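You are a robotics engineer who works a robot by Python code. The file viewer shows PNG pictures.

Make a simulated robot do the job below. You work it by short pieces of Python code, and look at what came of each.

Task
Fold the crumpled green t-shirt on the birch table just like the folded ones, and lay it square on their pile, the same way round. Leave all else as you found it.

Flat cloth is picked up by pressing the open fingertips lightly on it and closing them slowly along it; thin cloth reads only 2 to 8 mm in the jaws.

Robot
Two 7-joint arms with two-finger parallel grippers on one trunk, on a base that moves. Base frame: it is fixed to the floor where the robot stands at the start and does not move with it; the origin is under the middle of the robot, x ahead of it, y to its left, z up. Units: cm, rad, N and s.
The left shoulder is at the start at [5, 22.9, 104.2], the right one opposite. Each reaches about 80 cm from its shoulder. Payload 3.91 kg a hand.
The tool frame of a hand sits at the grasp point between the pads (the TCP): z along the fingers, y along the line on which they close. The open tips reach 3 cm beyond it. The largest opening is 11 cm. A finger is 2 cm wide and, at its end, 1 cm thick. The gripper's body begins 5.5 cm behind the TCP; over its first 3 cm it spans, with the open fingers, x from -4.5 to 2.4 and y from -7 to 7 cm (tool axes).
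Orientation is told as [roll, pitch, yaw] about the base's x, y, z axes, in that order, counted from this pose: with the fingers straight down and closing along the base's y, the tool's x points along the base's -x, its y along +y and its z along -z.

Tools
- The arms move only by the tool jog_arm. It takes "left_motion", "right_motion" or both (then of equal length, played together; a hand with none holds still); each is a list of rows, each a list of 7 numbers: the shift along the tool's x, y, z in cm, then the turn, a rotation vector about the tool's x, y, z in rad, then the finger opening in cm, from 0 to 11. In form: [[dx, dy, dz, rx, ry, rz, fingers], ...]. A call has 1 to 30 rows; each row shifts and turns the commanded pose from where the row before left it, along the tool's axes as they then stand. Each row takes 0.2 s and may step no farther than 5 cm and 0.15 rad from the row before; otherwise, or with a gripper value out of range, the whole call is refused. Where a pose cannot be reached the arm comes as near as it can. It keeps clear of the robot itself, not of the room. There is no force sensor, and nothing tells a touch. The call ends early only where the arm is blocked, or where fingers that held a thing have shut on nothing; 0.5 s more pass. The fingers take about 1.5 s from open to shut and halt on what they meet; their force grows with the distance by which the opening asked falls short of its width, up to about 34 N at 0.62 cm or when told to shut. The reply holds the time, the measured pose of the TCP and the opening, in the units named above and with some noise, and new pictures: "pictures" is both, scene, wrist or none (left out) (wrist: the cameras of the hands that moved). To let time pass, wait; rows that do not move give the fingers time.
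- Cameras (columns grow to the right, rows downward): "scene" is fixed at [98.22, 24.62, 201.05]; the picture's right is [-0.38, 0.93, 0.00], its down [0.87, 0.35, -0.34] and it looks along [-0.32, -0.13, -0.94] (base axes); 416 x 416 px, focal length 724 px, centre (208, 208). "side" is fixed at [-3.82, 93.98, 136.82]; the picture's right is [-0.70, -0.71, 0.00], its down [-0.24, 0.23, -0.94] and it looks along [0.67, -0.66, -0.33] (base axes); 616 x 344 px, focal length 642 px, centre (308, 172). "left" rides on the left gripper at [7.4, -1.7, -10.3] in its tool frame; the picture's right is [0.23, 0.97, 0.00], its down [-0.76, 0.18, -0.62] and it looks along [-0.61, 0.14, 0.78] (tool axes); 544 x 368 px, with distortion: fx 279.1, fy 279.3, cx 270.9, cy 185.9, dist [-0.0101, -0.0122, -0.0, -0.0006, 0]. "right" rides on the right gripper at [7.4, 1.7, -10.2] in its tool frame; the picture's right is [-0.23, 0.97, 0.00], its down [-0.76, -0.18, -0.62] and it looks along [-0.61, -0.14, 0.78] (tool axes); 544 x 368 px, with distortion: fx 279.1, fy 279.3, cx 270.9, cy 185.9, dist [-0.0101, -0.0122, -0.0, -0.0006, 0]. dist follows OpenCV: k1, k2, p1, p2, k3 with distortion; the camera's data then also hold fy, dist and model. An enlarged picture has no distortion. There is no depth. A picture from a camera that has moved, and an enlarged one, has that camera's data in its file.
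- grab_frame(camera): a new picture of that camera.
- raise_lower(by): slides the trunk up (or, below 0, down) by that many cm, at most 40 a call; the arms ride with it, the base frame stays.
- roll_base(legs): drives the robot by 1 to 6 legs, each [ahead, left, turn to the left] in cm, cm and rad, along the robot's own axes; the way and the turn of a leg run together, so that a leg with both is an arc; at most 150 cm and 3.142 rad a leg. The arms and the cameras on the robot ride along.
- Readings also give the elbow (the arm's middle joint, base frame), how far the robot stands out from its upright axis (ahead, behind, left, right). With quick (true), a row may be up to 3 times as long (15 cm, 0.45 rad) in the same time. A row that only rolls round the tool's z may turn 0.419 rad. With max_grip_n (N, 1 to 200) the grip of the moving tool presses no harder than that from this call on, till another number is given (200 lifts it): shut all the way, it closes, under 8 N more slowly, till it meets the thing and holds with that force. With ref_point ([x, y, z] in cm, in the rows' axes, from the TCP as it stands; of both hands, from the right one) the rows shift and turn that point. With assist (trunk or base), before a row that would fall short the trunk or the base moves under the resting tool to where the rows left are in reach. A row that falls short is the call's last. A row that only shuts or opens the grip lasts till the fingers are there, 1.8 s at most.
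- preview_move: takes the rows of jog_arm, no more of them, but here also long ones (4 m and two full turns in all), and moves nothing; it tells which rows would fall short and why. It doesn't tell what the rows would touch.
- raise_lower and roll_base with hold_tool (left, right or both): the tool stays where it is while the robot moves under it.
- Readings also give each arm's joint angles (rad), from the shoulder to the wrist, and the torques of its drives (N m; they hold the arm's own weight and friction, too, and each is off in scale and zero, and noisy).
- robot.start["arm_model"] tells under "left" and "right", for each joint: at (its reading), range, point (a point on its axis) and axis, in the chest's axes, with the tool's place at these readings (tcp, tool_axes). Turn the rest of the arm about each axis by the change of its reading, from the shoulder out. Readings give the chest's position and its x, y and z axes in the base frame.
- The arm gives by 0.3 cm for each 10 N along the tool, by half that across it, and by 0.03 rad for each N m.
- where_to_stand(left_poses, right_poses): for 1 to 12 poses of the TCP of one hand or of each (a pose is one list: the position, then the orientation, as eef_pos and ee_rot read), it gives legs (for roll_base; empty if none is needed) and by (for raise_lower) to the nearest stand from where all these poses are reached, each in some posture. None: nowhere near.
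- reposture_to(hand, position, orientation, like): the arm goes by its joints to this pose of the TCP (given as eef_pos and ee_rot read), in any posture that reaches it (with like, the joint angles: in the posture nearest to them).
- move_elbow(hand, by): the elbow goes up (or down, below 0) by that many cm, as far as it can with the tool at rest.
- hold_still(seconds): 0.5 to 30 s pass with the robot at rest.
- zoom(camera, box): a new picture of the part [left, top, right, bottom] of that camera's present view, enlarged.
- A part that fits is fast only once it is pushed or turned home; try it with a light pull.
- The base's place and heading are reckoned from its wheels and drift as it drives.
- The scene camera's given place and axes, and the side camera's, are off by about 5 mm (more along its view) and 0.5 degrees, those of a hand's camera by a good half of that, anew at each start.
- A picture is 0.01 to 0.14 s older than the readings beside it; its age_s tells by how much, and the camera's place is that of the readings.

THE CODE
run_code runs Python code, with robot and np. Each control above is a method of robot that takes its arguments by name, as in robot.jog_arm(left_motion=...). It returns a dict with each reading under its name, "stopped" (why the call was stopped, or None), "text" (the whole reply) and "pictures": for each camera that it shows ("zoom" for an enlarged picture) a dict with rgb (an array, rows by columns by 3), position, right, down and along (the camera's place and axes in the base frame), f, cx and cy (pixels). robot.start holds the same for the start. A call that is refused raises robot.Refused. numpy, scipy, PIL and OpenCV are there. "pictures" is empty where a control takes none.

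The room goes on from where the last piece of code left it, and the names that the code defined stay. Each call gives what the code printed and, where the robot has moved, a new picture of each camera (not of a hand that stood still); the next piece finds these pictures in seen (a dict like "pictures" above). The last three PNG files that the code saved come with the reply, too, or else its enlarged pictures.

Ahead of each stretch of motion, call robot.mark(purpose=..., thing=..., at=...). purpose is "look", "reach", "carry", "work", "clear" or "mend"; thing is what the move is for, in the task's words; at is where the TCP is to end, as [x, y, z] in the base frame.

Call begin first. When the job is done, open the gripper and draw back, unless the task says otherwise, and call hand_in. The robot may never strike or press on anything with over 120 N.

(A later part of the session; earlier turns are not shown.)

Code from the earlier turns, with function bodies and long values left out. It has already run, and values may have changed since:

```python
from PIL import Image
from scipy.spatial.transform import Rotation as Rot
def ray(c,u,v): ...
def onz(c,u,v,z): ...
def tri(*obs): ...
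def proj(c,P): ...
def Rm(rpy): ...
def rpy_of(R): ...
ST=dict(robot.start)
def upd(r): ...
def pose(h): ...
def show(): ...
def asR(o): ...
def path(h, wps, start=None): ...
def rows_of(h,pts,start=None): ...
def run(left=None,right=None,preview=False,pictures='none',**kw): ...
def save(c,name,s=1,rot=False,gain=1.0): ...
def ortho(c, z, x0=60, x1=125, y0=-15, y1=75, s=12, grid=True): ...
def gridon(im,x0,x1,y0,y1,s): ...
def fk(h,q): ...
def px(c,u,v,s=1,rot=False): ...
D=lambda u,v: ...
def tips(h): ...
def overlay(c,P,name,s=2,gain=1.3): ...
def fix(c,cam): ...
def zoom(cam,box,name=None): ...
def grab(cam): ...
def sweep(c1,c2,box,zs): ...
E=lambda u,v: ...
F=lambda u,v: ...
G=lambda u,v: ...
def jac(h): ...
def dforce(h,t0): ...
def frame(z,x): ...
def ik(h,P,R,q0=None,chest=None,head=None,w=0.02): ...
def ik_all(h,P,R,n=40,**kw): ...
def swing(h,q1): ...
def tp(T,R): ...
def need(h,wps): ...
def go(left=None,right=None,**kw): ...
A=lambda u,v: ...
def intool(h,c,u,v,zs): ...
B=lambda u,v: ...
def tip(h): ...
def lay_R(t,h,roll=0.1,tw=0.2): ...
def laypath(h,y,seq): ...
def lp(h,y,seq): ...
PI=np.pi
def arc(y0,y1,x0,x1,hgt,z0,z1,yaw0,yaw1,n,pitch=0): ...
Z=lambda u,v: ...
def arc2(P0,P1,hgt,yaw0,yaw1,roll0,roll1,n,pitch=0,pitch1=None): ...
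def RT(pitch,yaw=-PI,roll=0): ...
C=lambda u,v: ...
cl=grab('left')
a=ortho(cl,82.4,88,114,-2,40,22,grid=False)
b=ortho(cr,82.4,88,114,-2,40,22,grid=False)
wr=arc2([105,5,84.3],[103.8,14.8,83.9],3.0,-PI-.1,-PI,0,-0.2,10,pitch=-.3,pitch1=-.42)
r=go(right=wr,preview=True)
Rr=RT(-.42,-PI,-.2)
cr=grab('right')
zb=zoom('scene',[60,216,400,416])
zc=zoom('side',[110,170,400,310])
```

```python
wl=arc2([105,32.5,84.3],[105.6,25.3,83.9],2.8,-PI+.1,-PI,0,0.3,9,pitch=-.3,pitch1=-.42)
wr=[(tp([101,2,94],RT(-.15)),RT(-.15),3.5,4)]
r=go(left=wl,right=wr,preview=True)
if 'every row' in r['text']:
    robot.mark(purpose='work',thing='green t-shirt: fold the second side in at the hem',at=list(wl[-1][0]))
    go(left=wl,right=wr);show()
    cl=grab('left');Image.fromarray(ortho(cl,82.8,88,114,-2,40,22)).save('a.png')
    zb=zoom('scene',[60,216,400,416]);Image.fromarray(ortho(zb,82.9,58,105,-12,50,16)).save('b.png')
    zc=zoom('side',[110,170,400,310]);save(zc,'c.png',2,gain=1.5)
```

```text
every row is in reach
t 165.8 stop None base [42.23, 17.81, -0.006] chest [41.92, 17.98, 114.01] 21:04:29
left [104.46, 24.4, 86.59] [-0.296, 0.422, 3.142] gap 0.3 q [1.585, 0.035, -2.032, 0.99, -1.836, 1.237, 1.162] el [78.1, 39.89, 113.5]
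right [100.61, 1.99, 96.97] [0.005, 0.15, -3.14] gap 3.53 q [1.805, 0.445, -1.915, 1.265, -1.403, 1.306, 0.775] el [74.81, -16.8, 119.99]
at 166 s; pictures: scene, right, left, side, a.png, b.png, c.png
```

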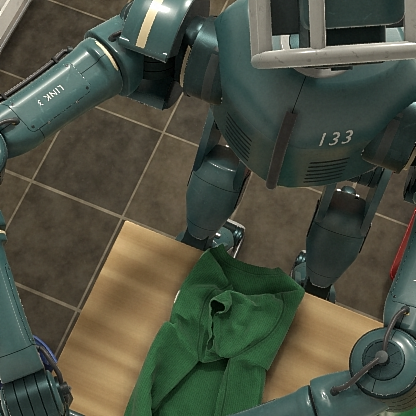

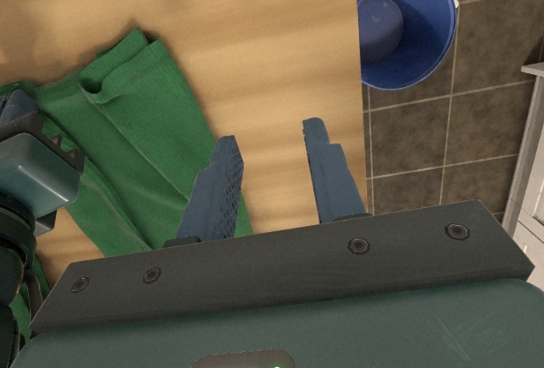

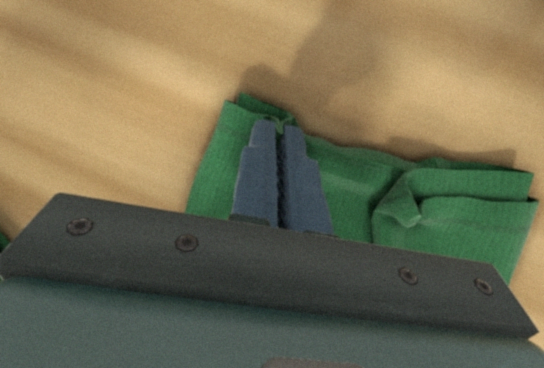

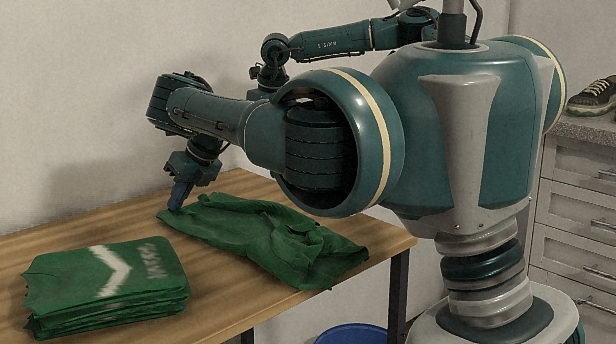

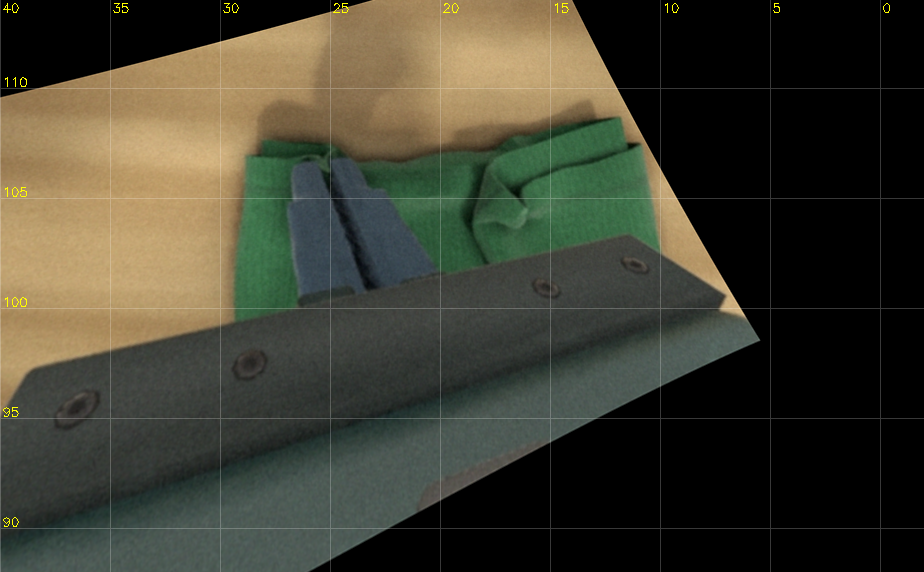

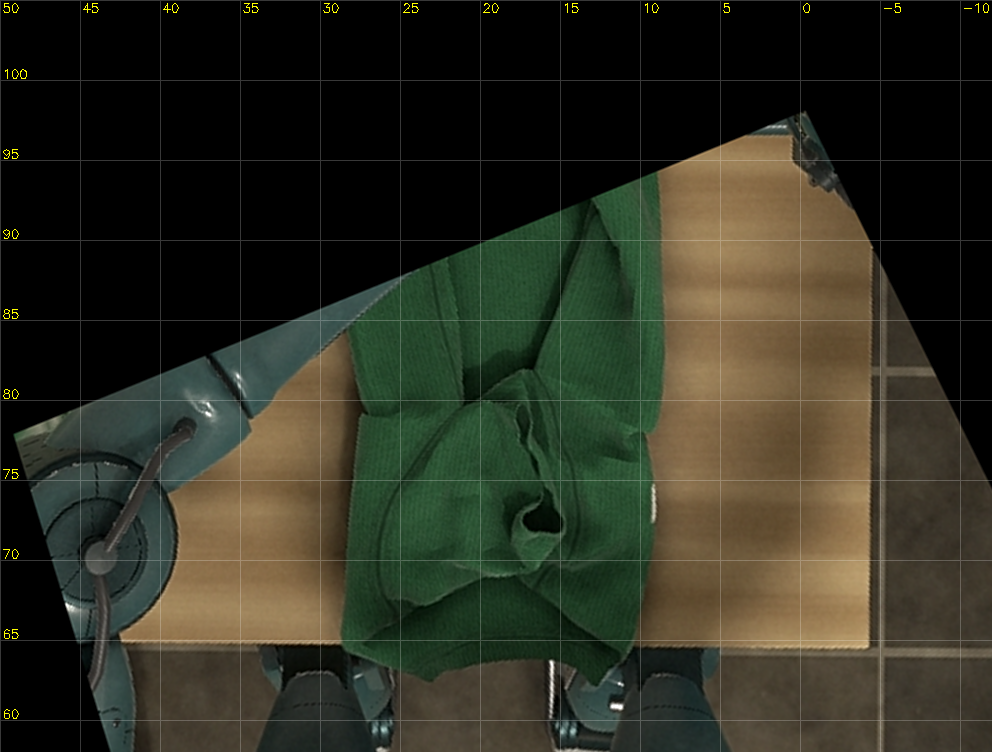

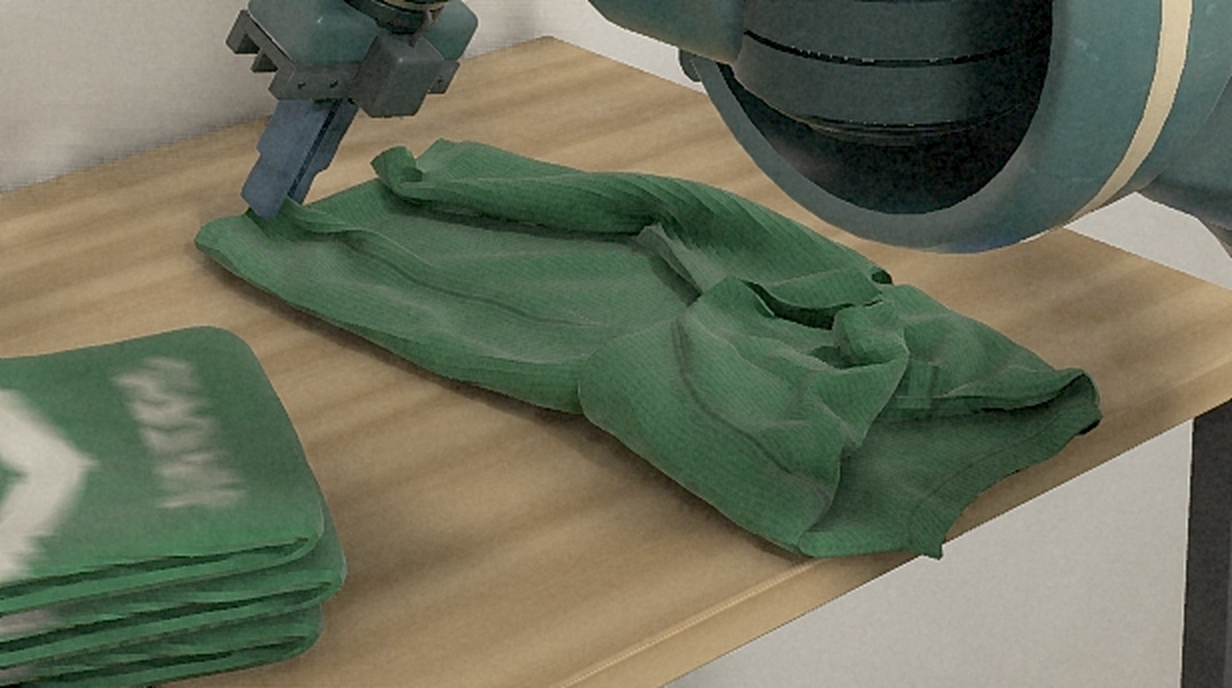

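```python
Rl=RT(-.42,-PI,.3)
robot.mark(purpose='clear',thing='hem corner of the green t-shirt',at=[100,26,94])
go(left=[(tp([105.6,25.5,83.3],Rl),Rl,0,1),(tp([105.6,24.5,83.4],Rl),Rl,2.4,3),(tp([105.6,22.3,83.6],Rl),Rl,2.6,3),(tp([105,22.3,87.5],Rl),Rl,2.6,2)])
robot.mark(purpose='reach',thing='both ends of the green t-shirt',at=[69.3,19.2,92])
wl=[(tp([94,28,93],RT(-.2)),RT(-.2),6,4),(tp([78,25,93],RT(0)),RT(0),10,5),(tp([69.3,19.2,89],RT(0.05)),RT(0.05),11,4)]
wr=[(tp([101,2,94],RT(-.15)),RT(-.15),6,4),(tp([103,12,92],RT(-.25)),RT(-.25),10,5),(tp([104,19.6,88],RT(-.3)),RT(-.3),11,4)]
r=go(left=wl,right=wr,preview=True)
if 'every row' in r['text']:
    go(left=wl,right=wr);show()
    cr=grab('right');Image.fromarray(ortho(cr,82.8,88,114,-2,40,22)).save('a.png')
    cl=grab('left');Image.fromarray(ortho(cl,83.2,56,82,-2,40,22)).save('b.png')
    zc=zoom('side',[110,170,400,310]);save(zc,'c.png',2,gain=1.5)
```

```text
every row is in reach
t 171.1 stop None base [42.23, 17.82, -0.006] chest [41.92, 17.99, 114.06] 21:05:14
left [69.51, 19.13, 91.99] [0.003, -0.051, -3.14] gap 10.75 q [1.744, 0.284, -1.827, 2.169, -1.499, 1.288, 1.859] el [77.11, 47.39, 118.81]
right [103.05, 19.68, 90.93] [0.002, 0.302, -3.14] gap 10.75 q [1.642, -0.044, -1.929, 0.908, -1.543, 1.155, 0.977] el [77.6, -1.99, 115.6]
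at 171 s; pictures: scene, right, left, side, a.png, b.png, c.png
```

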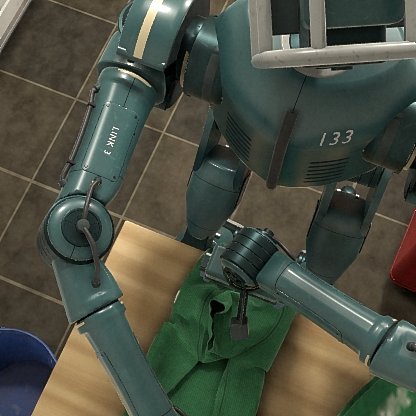

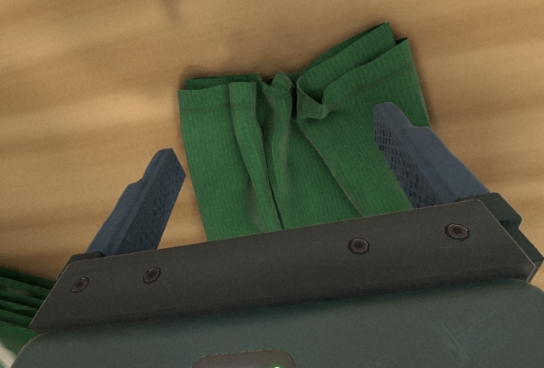

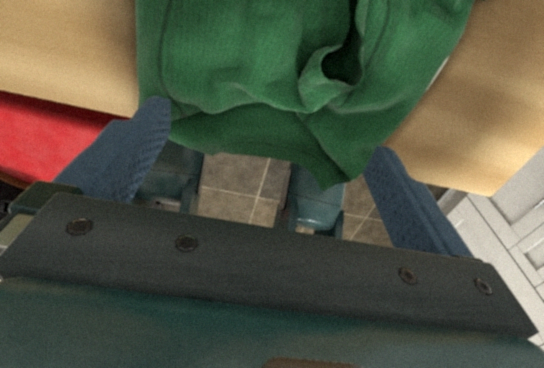

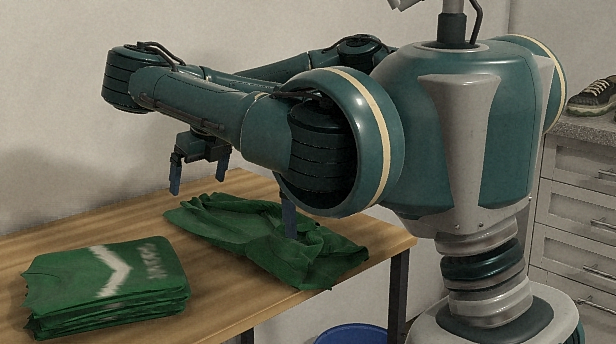

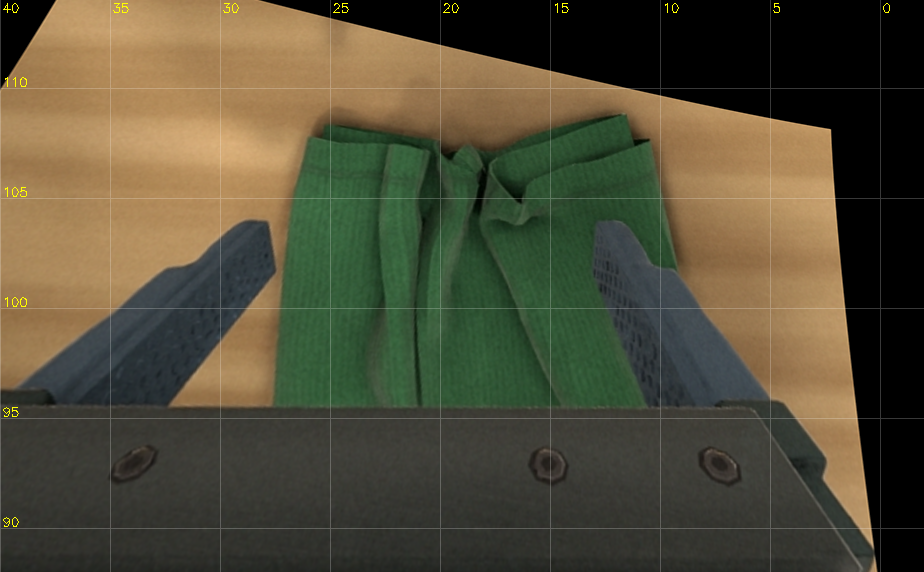

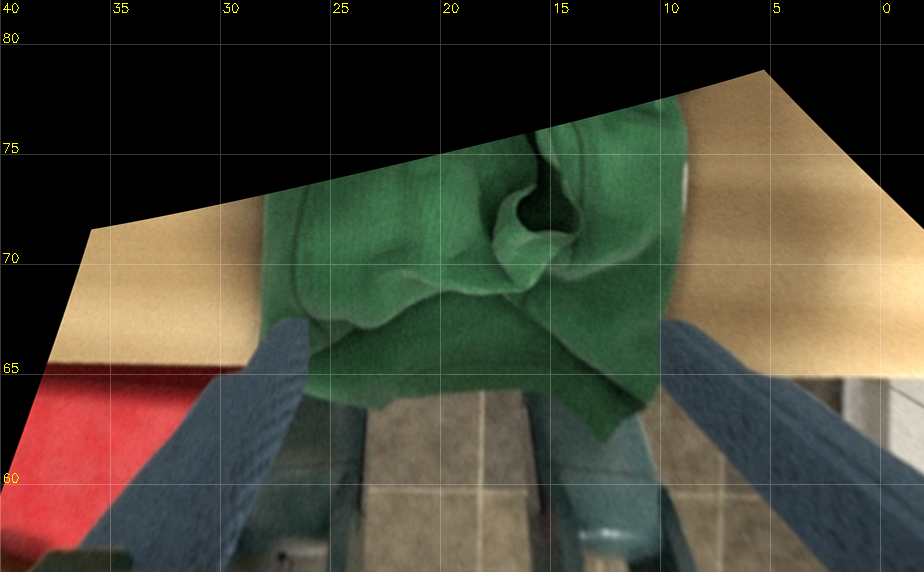

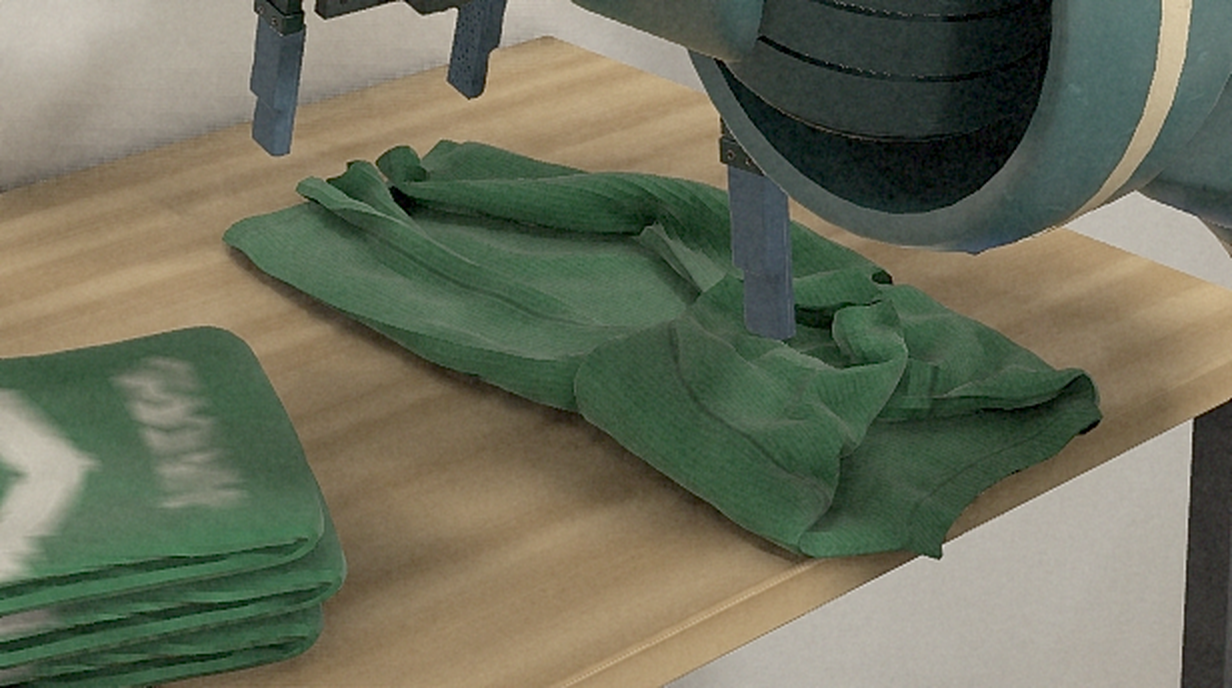

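```python
robot.mark(purpose='work',thing='green t-shirt: smooth the strip',at=[66,19,85.3])
Rr=RT(-.3);Rl=RT(0.0)
go(left=[(tp([69.4,18.9,83.8],Rl),Rl,11,4)],right=[(tp([104.5,18.6,83.8],Rr),Rr,8.3,4)])
tl=ST['left_joint torques'];tr=ST['right_joint torques']
go(left=[(tp([69.4,18.9,82.3],Rl),Rl,11,3)],right=[(tp([104.5,18.6,82.5],Rr),Rr,8.3,3)]);print(dforce('left',tl),dforce('right',tr),tip('left'),tip('right'))
cr=grab('right');save(cr,'a.png',2);cl=grab('left');save(cl,'b.png',2)
```

```text
[0.6 2.5 3.2] [-0.   0.4  1.3] [69.42400001 18.86999644 82.350006  ] [104.4808144   18.55740284  82.64222888]
at 174 s; pictures: scene, right, left, side, a.png, b.png
```

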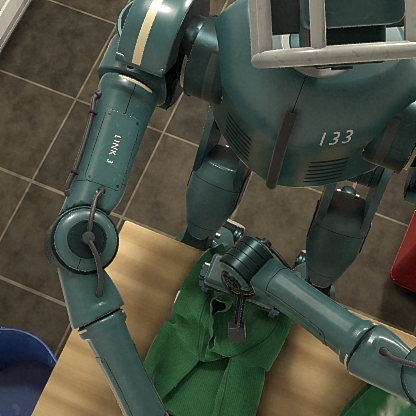

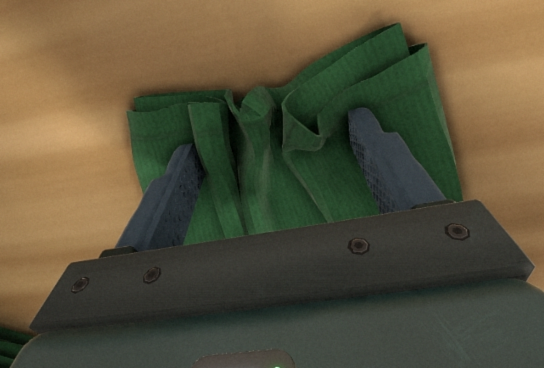

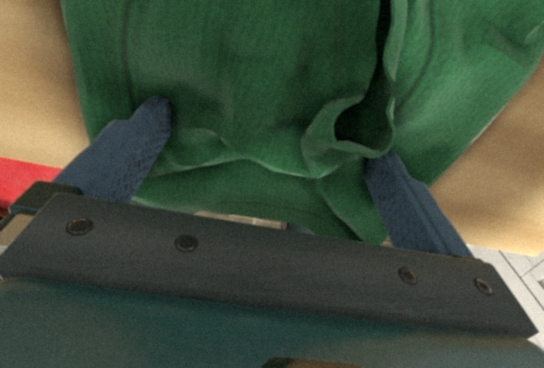

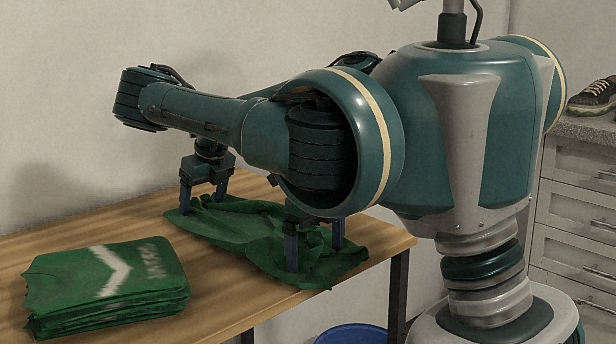

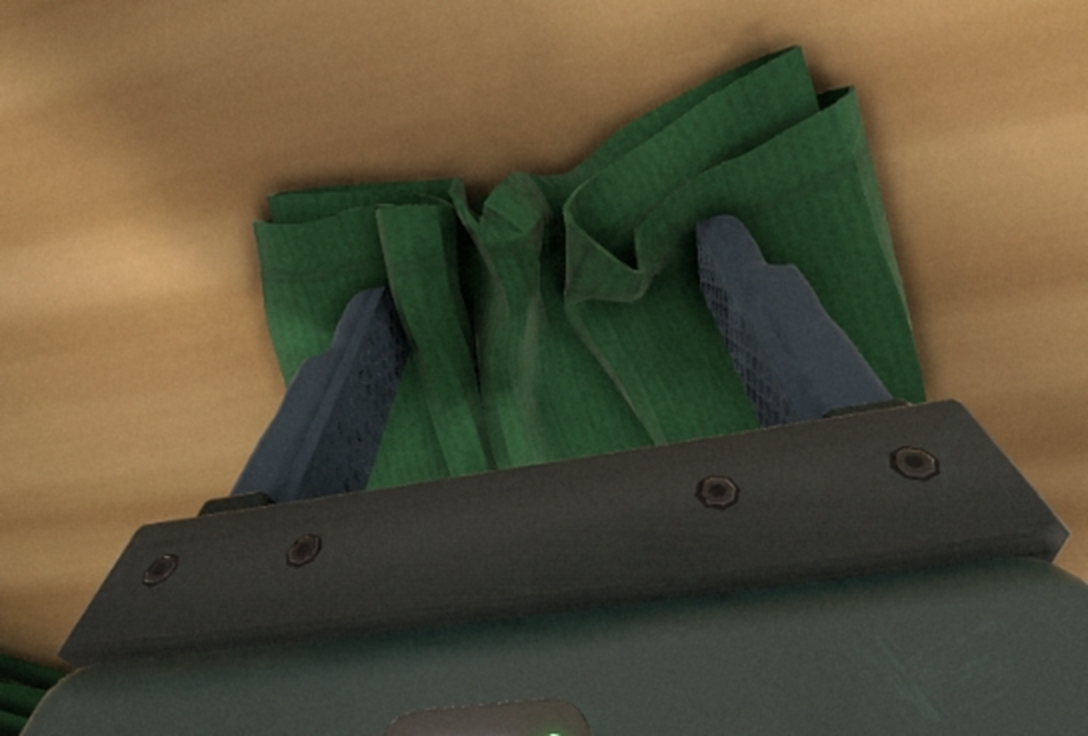

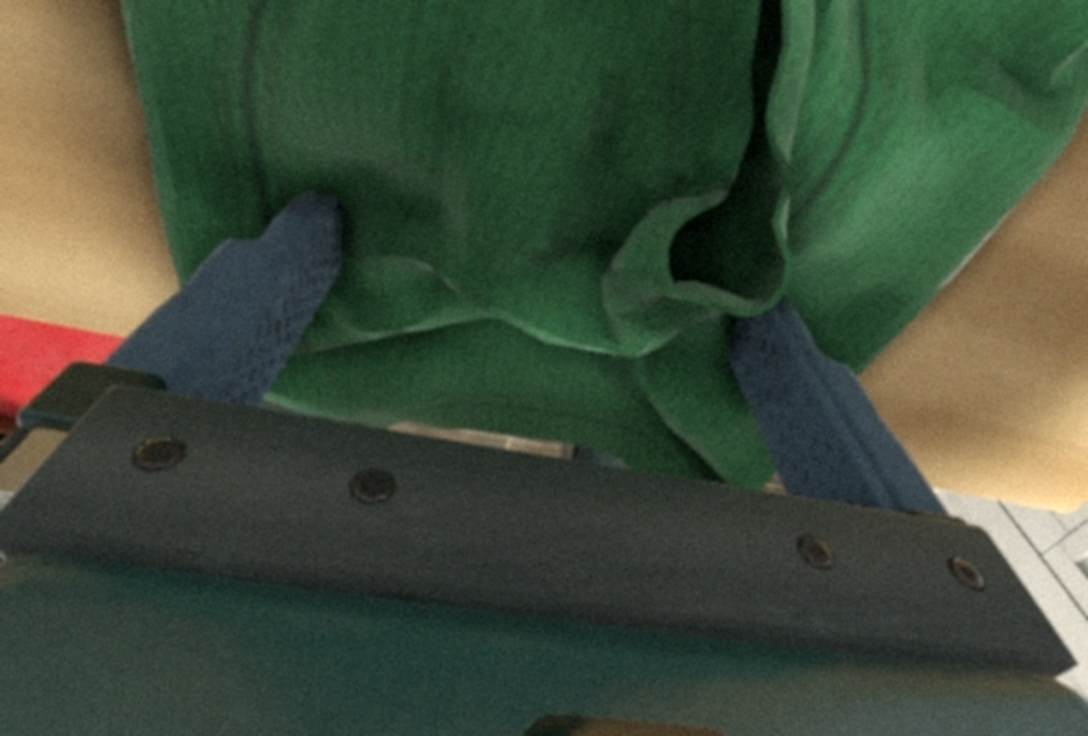

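```python
go(left=[(tp([69.4,18.9,82.22],Rl),Rl,11,1),(None,None,11,5),(tp([66.2,18.6,82.22],Rl),Rl,11,7)],
   right=[(tp([104.5,18.6,82.3],Rr),Rr,8.3,1),(tp([104.5,19.8,82.3],Rr),Rr,11,5),(None,None,11,7)]);print(dforce('left',tl),dforce('right',tr),tip('left'),tip('right'))
cr=grab('right');save(cr,'a.png',2)
zb=zoom('scene',[60,216,400,416]);Image.fromarray(ortho(zb,82.9,58,105,-12,50,16)).save('b.png')
zc=zoom('side',[150,180,400,310]);save(zc,'c.png',2,gain=1.5)
```

```text
[3.8 2.5 7.1] [ 1.  -1.2  6.2] [66.19999588 18.56398223 82.280156  ] [104.5936465   19.72856126  82.58950448]
at 177 s; pictures: scene, right, left, side, a.png, b.png, c.png
```

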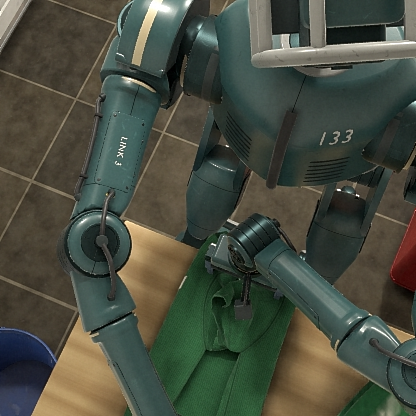

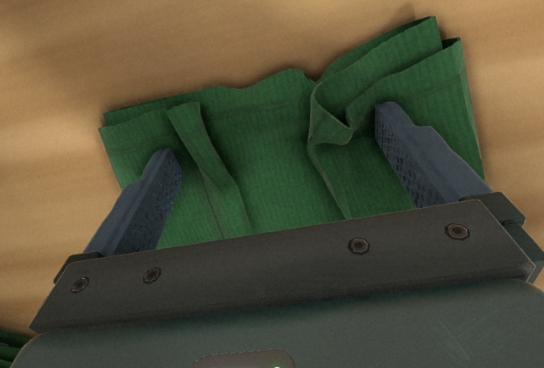

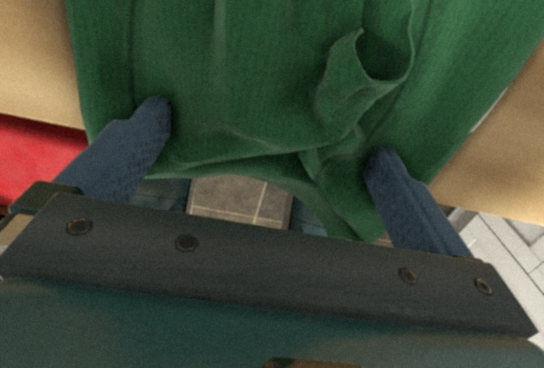

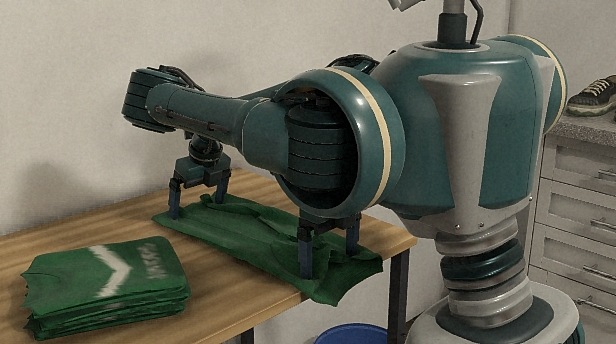

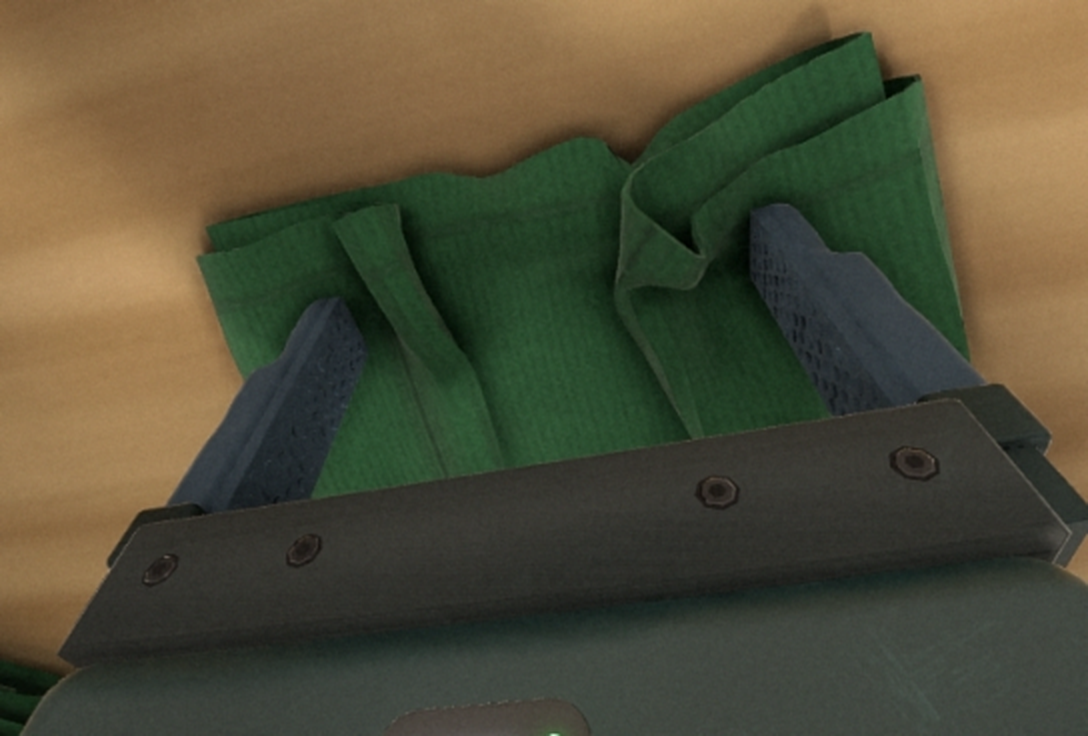

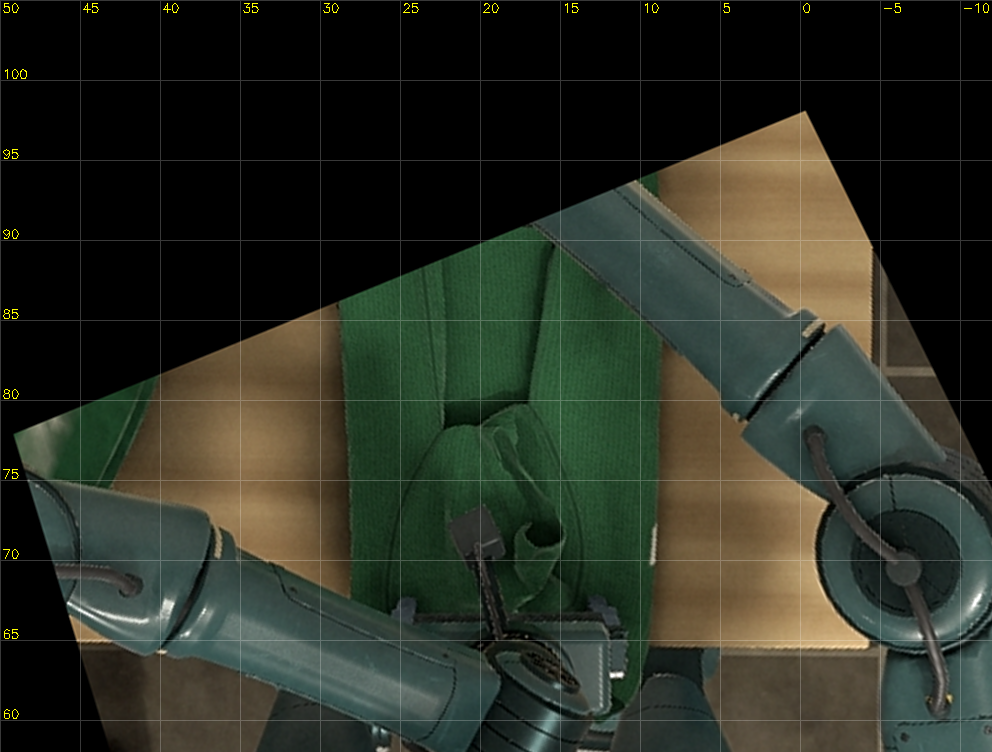

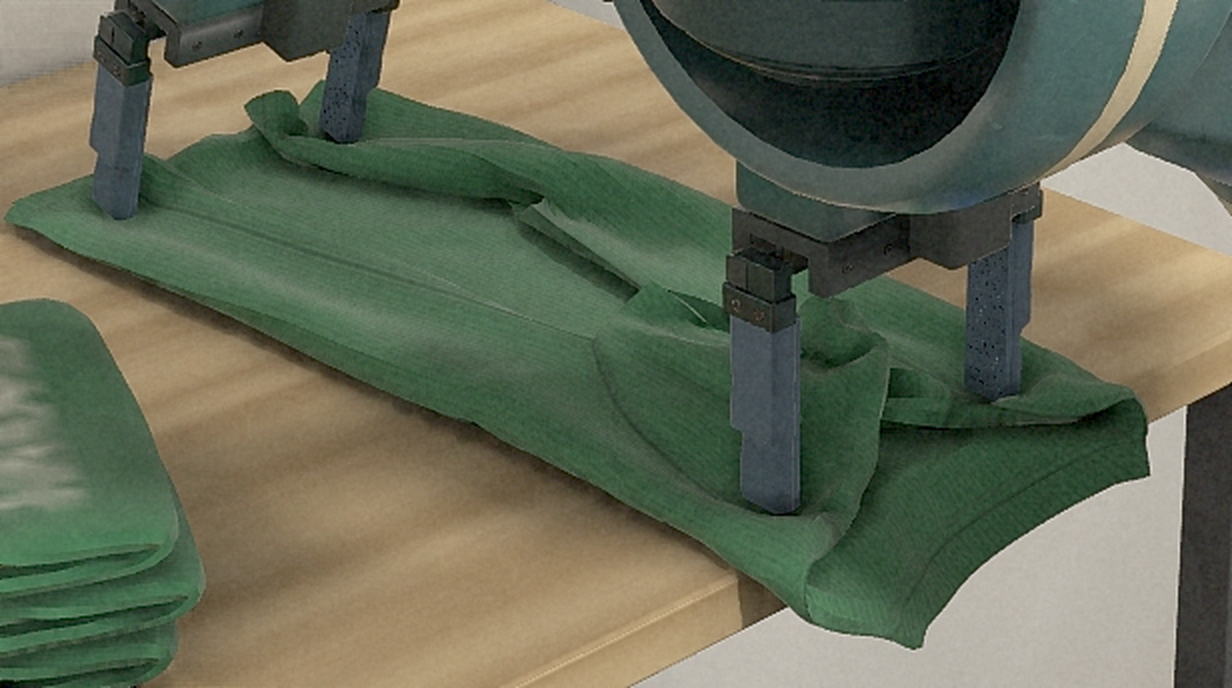

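```python
def HR(h,t,conv,head=0.,tw=0.):
    # fingers down, closing along the strip; t: lean forward, conv: lean inward; camera on the right side
    s=-1 if h=='left' else 1
    return Rot.from_euler('z',head).as_matrix()@Rot.from_euler('y',-t).as_matrix()@Rot.from_euler('z',s*tw).as_matrix()@frame([0,s*np.sin(conv),-np.cos(conv)],[0,-1,0])
for h,y,cv in(('left',27,.25),('right',12.2,.12)):
    q=ST[h+'_joint angles']
    for ch,x,z,t in(([45.5,18,106],106.5,82,0),([45.5,18,106],97,99,0.3),([24,18,106],76,99,.4),([24,18,106],65,84,.9),([24,18,106],70,108,.2)):
        R=HR(h,t,cv+(.1 if t>.3 else 0));o=ik(h,tp([x,y,z],R),R,q,chest=ch,head=0);q=o[0];print(h,x,z,o)
    for ch,hd in(([40,38,110],.6),([42,35,110],.4)):
      for z,t,back in((111,0,20),(89,0,0),(89,-.3,0)):
        P=np.array([81.5,63.5,z] if h=='left' else [94.5,58.3,z])-back*np.array([.36,.93,0]);R=HR(h,t,cv,1.2)
        o=ik(h,tp(P,R),R,q,chest=ch,head=hd);print('  pile',ch,hd,z,t,o)
zc=zoom('side',[380,180,600,344]);save(zc,'c.png',2,gain=1.5)
```

```text
left 106.5 82 (array([ 1.51,  0.29, -1.55,  0.9 , -1.41,  1.4 , -0.98]), 0.0, 0.0, array([ 81.,  48., 104.]))
left 97 99 (array([ 1.78,  0.63, -1.42,  1.7 , -1.51,  1.45, -0.51]), 0.0, 0.0, array([ 76.,  58., 112.]))
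left 76 99 (array([ 1.73,  0.71, -1.4 ,  1.79, -1.57,  1.32, -0.53]), 0.0, 0.0, array([ 53.,  60., 110.]))
left 65 84 (array([ 0.85,  0.89, -1.24,  2.48, -2.83,  1.26, -0.22]), 0.6, 0.03, array([45., 64., 93.]))
left 70 108 (array([ 1.64,  0.47, -0.88,  1.66, -1.54,  1.98, -0.39]), 0.0, 0.0, array([ 57.,  53., 109.]))
  pile [40, 38, 110] 0.6 111 0 (array([ 1.8 , -0.15, -1.04,  1.57, -1.52,  1.89,  0.8 ]), 0.0, 0.0, array([ 59.,  71., 118.]))
  pile [40, 38, 110] 0.6 89 0 (array([ 1.25,  0.24, -1.15,  1.59, -1.96,  1.66,  0.25]), 0.0, 0.0, array([ 52.,  81., 101.]))
  pile [40, 38, 110] 0.6 89 -0.3 (array([ 1.22,  0.25, -1.07,  1.42, -1.71,  1.63,  0.13]), 0.0, 0.0, array([ 52.,  81., 100.]))
  pile [42, 35, 110] 0.4 111 0 (array([ 1.79,  0.16, -1.03,  1.84, -1.4 ,  1.92,  0.97]), 0.0, 0.0, array([ 64.,  73., 118.]))
  pile [42, 35, 110] 0.4 89 0 (array([ 1.15,  0.61, -1.04,  1.87, -1.92,  1.7 ,  0.33]), 0.0, 0.0, array([ 54.,  83., 100.]))
  pile [42, 35, 110] 0.4 89 -0.3 (array([ 1.12,  0.64, -0.97,  1.71, -1.65,  1.62,  0.21]), 0.0, 0.0, array([ 53.,  83., 100.]))
right 106.5 82 (array([ 1.65,  0.12, -1.86,  0.79, -1.22,  1.35,  2.19]), 0.0, 0.0, array([ 81.,  -7., 108.]))
right 97 99 (array([ 2.05,  0.46, -1.77,  1.63, -1.36,  1.34,  2.71]), 0.0, 0.0, array([ 76., -17., 119.]))
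right 76 99 (array([ 2.04,  0.54, -1.76,  1.73, -1.45,  1.21,  2.73]), 0.0, 0.0, array([ 54., -19., 118.]))
right 65 84 (array([ 0.94,  0.65, -1.31,  2.44, -2.83,  1.59,  2.97]), 0.4, 0.07, array([ 50., -22.,  91.]))
right 70 108 (array([ 1.76,  0.36, -1.05,  1.58, -1.53,  1.98,  2.81]), 0.0, 0.0, array([ 58., -14., 113.]))
  pile [40, 38, 110] 0.6 111 0 (array([ 2.05,  0.94, -1.46,  1.7 , -1.07,  1.98,  1.89]), 0.0, 0.0, array([ 85.,  12., 119.]))
  pile [40, 38, 110] 0.6 89 0 (array([ 1.42,  0.42, -1.27,  1.15, -1.67,  1.72,  1.69]), 0.0, 0.0, array([ 87.,  29., 106.]))
  pile [40, 38, 110] 0.6 89 -0.3 (array([ 1.5 ,  0.13, -1.35,  0.64, -1.69,  1.95,  1.5 ]), 0.0, 0.0, array([ 84.,  38., 108.]))
  pile [42, 35, 110] 0.4 111 0 (array([ 1.91,  0.56, -1.31,  1.51, -1.16,  1.98,  1.88]), 0.0, 0.0, array([ 85.,  12., 120.]))
  pile [42, 35, 110] 0.4 89 0 (array([ 1.49, -0.05, -1.31,  0.71, -1.7 ,  1.69,  1.52]), 0.0, 0.0, array([ 83.,  31., 108.]))
  pile [42, 35, 110] 0.4 89 -0.3 (array([ 1.56, -0.36, -1.35,  0.13, -1.77,  1.8 ,  1.28]), 1.4, 0.11, array([ 77.,  39., 110.]))
at 180 s; pictures: c.png
```

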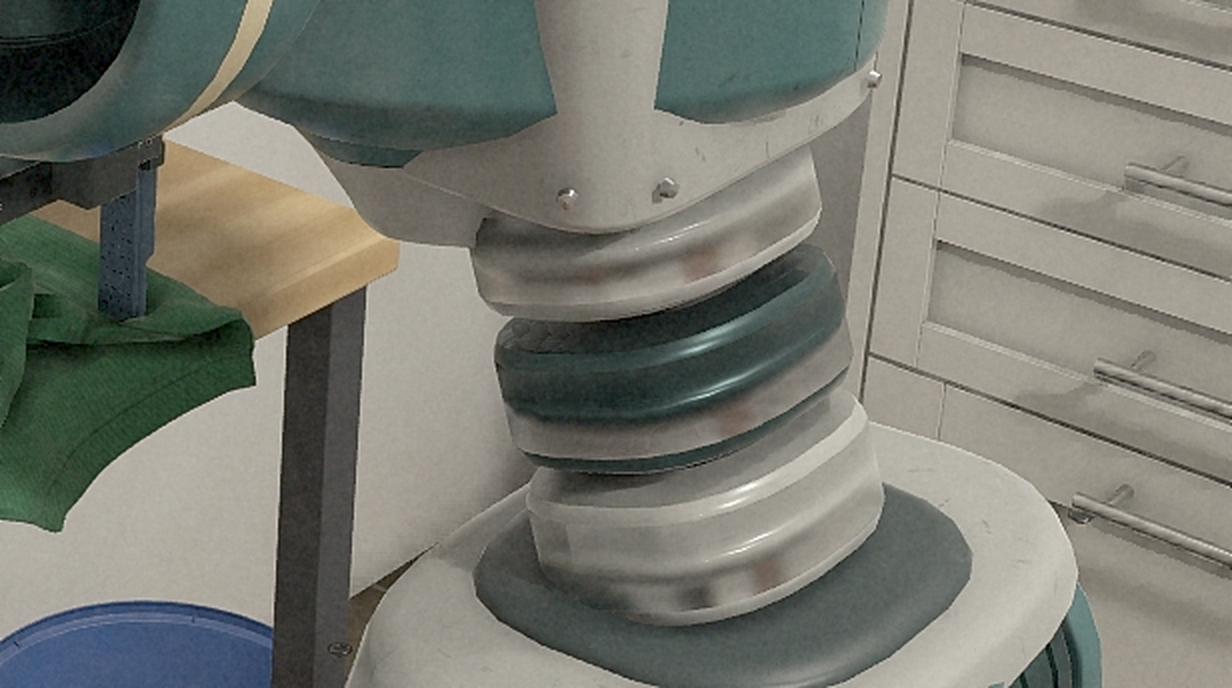

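```python
for ch in([14,18,110],[18,18,114],[10,18,110],[18,18,120]):
  print(ch)
  for h,y,cv,q in(('left',26,.35,[1.73,.71,-1.4,1.79,-1.57,1.32,-.53]),('right',12,.3,[2.04,.54,-1.76,1.73,-1.45,1.21,2.73])):
    for x,z,t in((72,97,.55),(65,84,.9),(64,80,1.0),(70,108,.3)):
        R=HR(h,t,cv);o=ik(h,tp([x,y,z],R),R,q,chest=ch,head=0);q=o[0];print('  ',h,x,z,o)
```

```text
[14, 18, 110]
   left 72 97 (array([ 1.61,  0.66, -1.48,  1.71, -1.81,  1.1 , -0.57]), 0.0, 0.0, array([ 45.,  58., 111.]))
   left 65 84 (array([ 0.94,  0.79, -1.32,  2.12, -2.83,  1.01, -0.26]), 0.0, 0.0, array([38., 62., 97.]))
   left 64 80 (array([-0.06, -0.1 , -0.13,  2.07, -2.83,  1.04, -1.75]), 0.3, 0.08, array([19., 37., 79.]))
   left 70 108 (array([ 1.37,  0.25, -0.57,  1.42, -2.04,  1.98, -0.77]), 0.0, 0.0, array([ 49.,  47., 106.]))
   right 72 97 (array([ 1.88,  0.56, -1.83,  1.69, -1.7 ,  0.94,  2.7 ]), 0.0, 0.0, array([ 45., -20., 118.]))
   right 65 84 (array([ 1.05,  0.71, -1.44,  2.09, -2.83,  1.12,  2.97]), 0.1, 0.02, array([ 41., -24.,  98.]))
   right 64 80 (array([-0.11, -0.37, -0.02,  2.05, -2.83,  1.  ,  1.08]), 0.7, 0.16, array([18.,  6., 81.]))
   right 70 108 (array([ 1.41,  0.2 , -0.63,  1.39, -2.07,  1.98,  2.41]), 0.0, 0.0, array([ 49., -10., 107.]))
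[18, 18, 114]
   left 72 97 (array([ 1.53,  0.73, -1.51,  1.89, -1.95,  1.08, -0.43]), 0.0, 0.0, array([ 47.,  60., 113.]))
   left 65 84 (array([ 0.19,  0.51, -0.59,  2.16, -2.83,  1.09, -0.94]), 0.3, 0.08, array([30., 55., 87.]))
   left 64 80 (array([-0.27, -0.37, -0.01,  2.1 , -2.83,  0.95, -2.11]), 0.2, 0.04, array([17., 30., 86.]))
   left 70 108 (array([ 1.22,  0.32, -0.58,  1.68, -2.01,  1.98, -0.65]), 0.0, 0.0, array([ 52.,  50., 105.]))
   right 72 97 (array([ 1.83,  0.62, -1.86,  1.87, -1.87,  0.93,  2.89]), 0.0, 0.0, array([ 49., -21., 120.]))
   right 65 84 (array([ 0.98,  0.73, -1.47,  2.14, -2.83,  1.12,  2.97]), 0.5, 0.12, array([ 43., -24., 100.]))
   right 64 80 (array([-0.29, -0.37, -0.06,  2.07, -2.83,  0.86,  1.03]), 0.5, 0.11, array([17.,  6., 86.]))
   right 70 108 (array([ 1.27,  0.28, -0.66,  1.65, -2.03,  1.98,  2.54]), 0.0, 0.0, array([ 52., -12., 107.]))
[10, 18, 110]
   left 72 97 (array([ 1.61,  0.58, -1.48,  1.52, -1.77,  1.08, -0.69]), 0.0, 0.0, array([ 42.,  56., 111.]))
   left 65 84 (array([ 1.1 ,  0.76, -1.45,  1.97, -2.76,  0.91, -0.23]), 0.0, 0.0, array([36., 61., 99.]))
   left 64 80 (array([ 0.17,  0.21, -0.37,  1.94, -2.83,  0.97, -1.34]), 0.3, 0.06, array([22., 47., 80.]))
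   left 70 108 (array([ 1.39,  0.13, -0.46,  1.2 , -2.24,  1.98, -0.95]), 0.0, 0.0, array([ 46.,  44., 106.]))
   right 72 97 (array([ 1.85,  0.49, -1.82,  1.5 , -1.62,  0.92,  2.56]), 0.0, 0.0, array([ 42., -18., 117.]))
   right 65 84 (array([ 1.13,  0.67, -1.48,  1.96, -2.8 ,  1.02,  2.97]), 0.0, 0.0, array([ 38., -23.,  99.]))
   right 64 80 (array([ 0.68,  0.61, -1.05,  1.92, -2.83,  0.96,  2.56]), 0.5, 0.14, array([ 32., -21.,  90.]))
   right 70 108 (array([ 1.49,  0.19, -0.72,  1.17, -2.05,  1.86,  2.3 ]), 0.0, 0.0, array([ 46.,  -9., 109.]))
[18, 18, 120]
   left 72 97 (array([ 1.41,  0.73, -1.55,  1.88, -2.09,  0.99, -0.4 ]), 0.0, 0.0, array([ 47.,  60., 116.]))
   left 65 84 (array([-0.19, -0.26, -0.03,  2.02, -2.83,  1.01, -1.95]), 0.3, 0.07, array([19., 33., 90.]))
   left 64 80 (array([-0.28, -0.25, -0.06,  1.93, -2.83,  0.74, -2.03]), 0.0, 0.0, array([17., 33., 91.]))
   left 70 108 (array([ 1.02,  0.27, -0.5 ,  1.75, -2.19,  1.98, -0.74]), 0.0, 0.0, array([ 50.,  48., 106.]))
   right 72 97 (array([ 1.69,  0.61, -1.89,  1.86, -2.05,  0.87,  2.95]), 0.0, 0.0, array([ 49., -21., 123.]))
   right 65 84 (array([-0.22, -0.37, -0.01,  2.  , -2.83,  0.95,  1.06]), 0.6, 0.14, array([19.,  6., 91.]))
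   right 64 80 (array([-0.31, -0.37, -0.04,  1.91, -2.83,  0.7 ,  0.98]), 0.2, 0.05, array([16.,  6., 92.]))
   right 70 108 (array([ 1.07,  0.23, -0.58,  1.72, -2.21,  1.98,  2.45]), 0.0, 0.0, array([ 50., -11., 107.]))
at 180 s; pictures: none, as the robot has not moved
```

```python
for ch in([14,18,106],[18,18,106],[14,18,102]):
  print(ch)
  for h,y,cv,q in(('left',26,.45,[1.73,.71,-1.4,1.79,-1.57,1.32,-.53]),('right',12,.35,[2.04,.54,-1.76,1.73,-1.45,1.21,2.73])):
    for x,z,t in((72,97,.55),(65,84,.75),(62.5,80,.8),(70,106,.45)):
        R=HR(h,t,cv);o=ik(h,tp([x,y,z],R),R,q,chest=ch,head=0);q=o[0];print('  ',h,x,z,o)
```

```text
[14, 18, 106]
   left 72 97 (array([ 1.63,  0.69, -1.41,  1.68, -1.68,  1.1 , -0.67]), 0.0, 0.0, array([ 44.,  59., 108.]))
   left 65 84 (array([ 1.24,  0.86, -1.45,  2.1 , -2.41,  0.9 , -0.32]), 0.0, 0.0, array([40., 63., 99.]))
   left 62.5 80 (array([ 1.09,  0.89, -1.47,  2.16, -2.67,  0.88, -0.21]), 0.0, 0.0, array([38., 64., 96.]))
   left 70 106 (array([ 1.6 ,  0.56, -1.03,  1.55, -1.65,  1.51, -0.69]), 0.0, 0.0, array([ 46.,  56., 108.]))
   right 72 97 (array([ 1.92,  0.59, -1.78,  1.66, -1.59,  0.97,  2.61]), 0.0, 0.0, array([ 44., -20., 115.]))
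   right 65 84 (array([ 1.32,  0.74, -1.53,  2.09, -2.47,  1.06,  2.97]), 0.0, 0.0, array([ 42., -24., 100.]))
   right 62.5 80 (array([ 1.06,  0.75, -1.43,  2.16, -2.73,  1.1 ,  2.97]), 0.0, 0.0, array([ 40., -25.,  95.]))
   right 70 106 (array([ 1.59,  0.44, -0.98,  1.52, -1.79,  1.64,  2.51]), 0.0, 0.0, array([ 48., -17., 108.]))
[18, 18, 106]
   left 72 97 (array([ 1.64,  0.76, -1.4 ,  1.85, -1.72,  1.11, -0.56]), 0.0, 0.0, array([ 47.,  61., 108.]))
   left 65 84 (array([ 1.22,  0.91, -1.47,  2.25, -2.49,  0.96, -0.21]), 0.0, 0.0, array([42., 64., 99.]))
   left 62.5 80 (array([ 1.06,  0.93, -1.51,  2.3 , -2.77,  0.94, -0.12]), 0.0, 0.0, array([41., 65., 96.]))
   left 70 106 (array([ 1.6 ,  0.63, -1.01,  1.73, -1.62,  1.53, -0.58]), 0.0, 0.0, array([ 49.,  58., 108.]))
   right 72 97 (array([ 1.96,  0.65, -1.78,  1.84, -1.64,  0.99,  2.74]), 0.0, 0.0, array([ 47., -22., 115.]))
   right 65 84 (array([ 1.17,  0.77, -1.4 ,  2.24, -2.55,  1.2 ,  2.97]), 0.0, 0.0, array([ 45., -25.,  97.]))
   right 62.5 80 (array([ 0.94,  0.77, -1.36,  2.29, -2.81,  1.21,  2.97]), 0.0, 0.0, array([ 42., -25.,  92.]))
   right 70 106 (array([ 1.53,  0.46, -0.88,  1.7 , -1.81,  1.74,  2.61]), 0.0, 0.0, array([ 52., -17., 106.]))
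[14, 18, 102]
   left 72 97 (array([ 1.7 ,  0.67, -1.37,  1.64, -1.62,  1.17, -0.69]), 0.0, 0.0, array([ 44.,  59., 106.]))
   left 65 84 (array([ 1.34,  0.87, -1.43,  2.13, -2.29,  0.96, -0.33]), 0.0, 0.0, array([40., 63., 97.]))
   left 62.5 80 (array([ 1.2 ,  0.9 , -1.46,  2.21, -2.55,  0.93, -0.22]), 0.0, 0.0, array([38., 64., 95.]))
   left 70 106 (array([ 1.7 ,  0.53, -1.03,  1.47, -1.6 ,  1.56, -0.71]), 0.0, 0.0, array([ 46.,  55., 107.]))
   right 72 97 (array([ 1.98,  0.58, -1.73,  1.62, -1.51,  1.04,  2.56]), 0.0, 0.0, array([ 44., -20., 112.]))
   right 65 84 (array([ 1.45,  0.75, -1.54,  2.12, -2.35,  1.09,  2.97]), 0.0, 0.0, array([ 43., -25.,  99.]))
   right 62.5 80 (array([ 1.18,  0.76, -1.42,  2.21, -2.61,  1.16,  2.97]), 0.0, 0.0, array([ 41., -25.,  93.]))
   right 70 106 (array([ 1.69,  0.41, -0.98,  1.43, -1.73,  1.68,  2.49]), 0.0, 0.0, array([ 48., -16., 107.]))
at 180 s; pictures: none, as the robot has not moved
```

```python
RLc=HR('left',0,.27);RRc=HR('right',0,.15)
robot.mark(purpose='reach',thing='hem corners of the folded strip',at=[106.5,12,91])
wl=[(tp([66.2,18.6,87],Rl),Rl,11,2),(tp([76,26,95],RT(0,-PI-.4)),RT(0,-PI-.4),8,4),(tp([103,27.5,96],RLc),RLc,4.5,9)]
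wr=[(tp([104.3,19.8,87],Rr),Rr,11,2),(tp([103,12,94],RT(-.2,-PI-.5)),RT(-.2,-PI-.5),8,4),(tp([103,11.8,96],RRc),RRc,4.5,9)]
r=go(left=wl,right=wr,preview=True)
if 'every row' in r['text']:
    go(left=wl,right=wr)
    upd(robot.roll_base(legs=[[3.5,0,0]]));upd(robot.raise_lower(by=-8));show()
    cr=grab('right');cl=grab('left');Image.fromarray(np.vstack([ortho(cr,82.6,92,116,2,38,22),ortho(cl,82.6,92,116,2,38,22)])).save('a.png')
    zb=zoom('scene',[60,216,400,416]);Image.fromarray(ortho(zb,82.6,55,105,-12,50,16)).save('b.png')
    zc=zoom('side',[110,150,400,320]);overlay(zc,np.r_[tips('left'),tips('right')],'c.png',gain=1.5)
```

```text
every row is in reach
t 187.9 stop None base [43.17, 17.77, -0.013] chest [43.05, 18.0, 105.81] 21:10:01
left [104.15, 28.39, 90.73] [0.005, 0.274, 1.572] gap 4.52 q [1.635, 0.325, -1.588, 0.908, -1.293, 1.463, -0.986] el [78.29, 48.59, 107.69]
right [104.14, 11.3, 90.6] [0.003, -0.155, 1.571] gap 4.48 q [1.735, 0.126, -1.84, 0.77, -1.148, 1.433, 2.164] el [78.49, -7.19, 110.4]
at 188 s; pictures: scene, right, left, side, a.png, b.png, c.png
```

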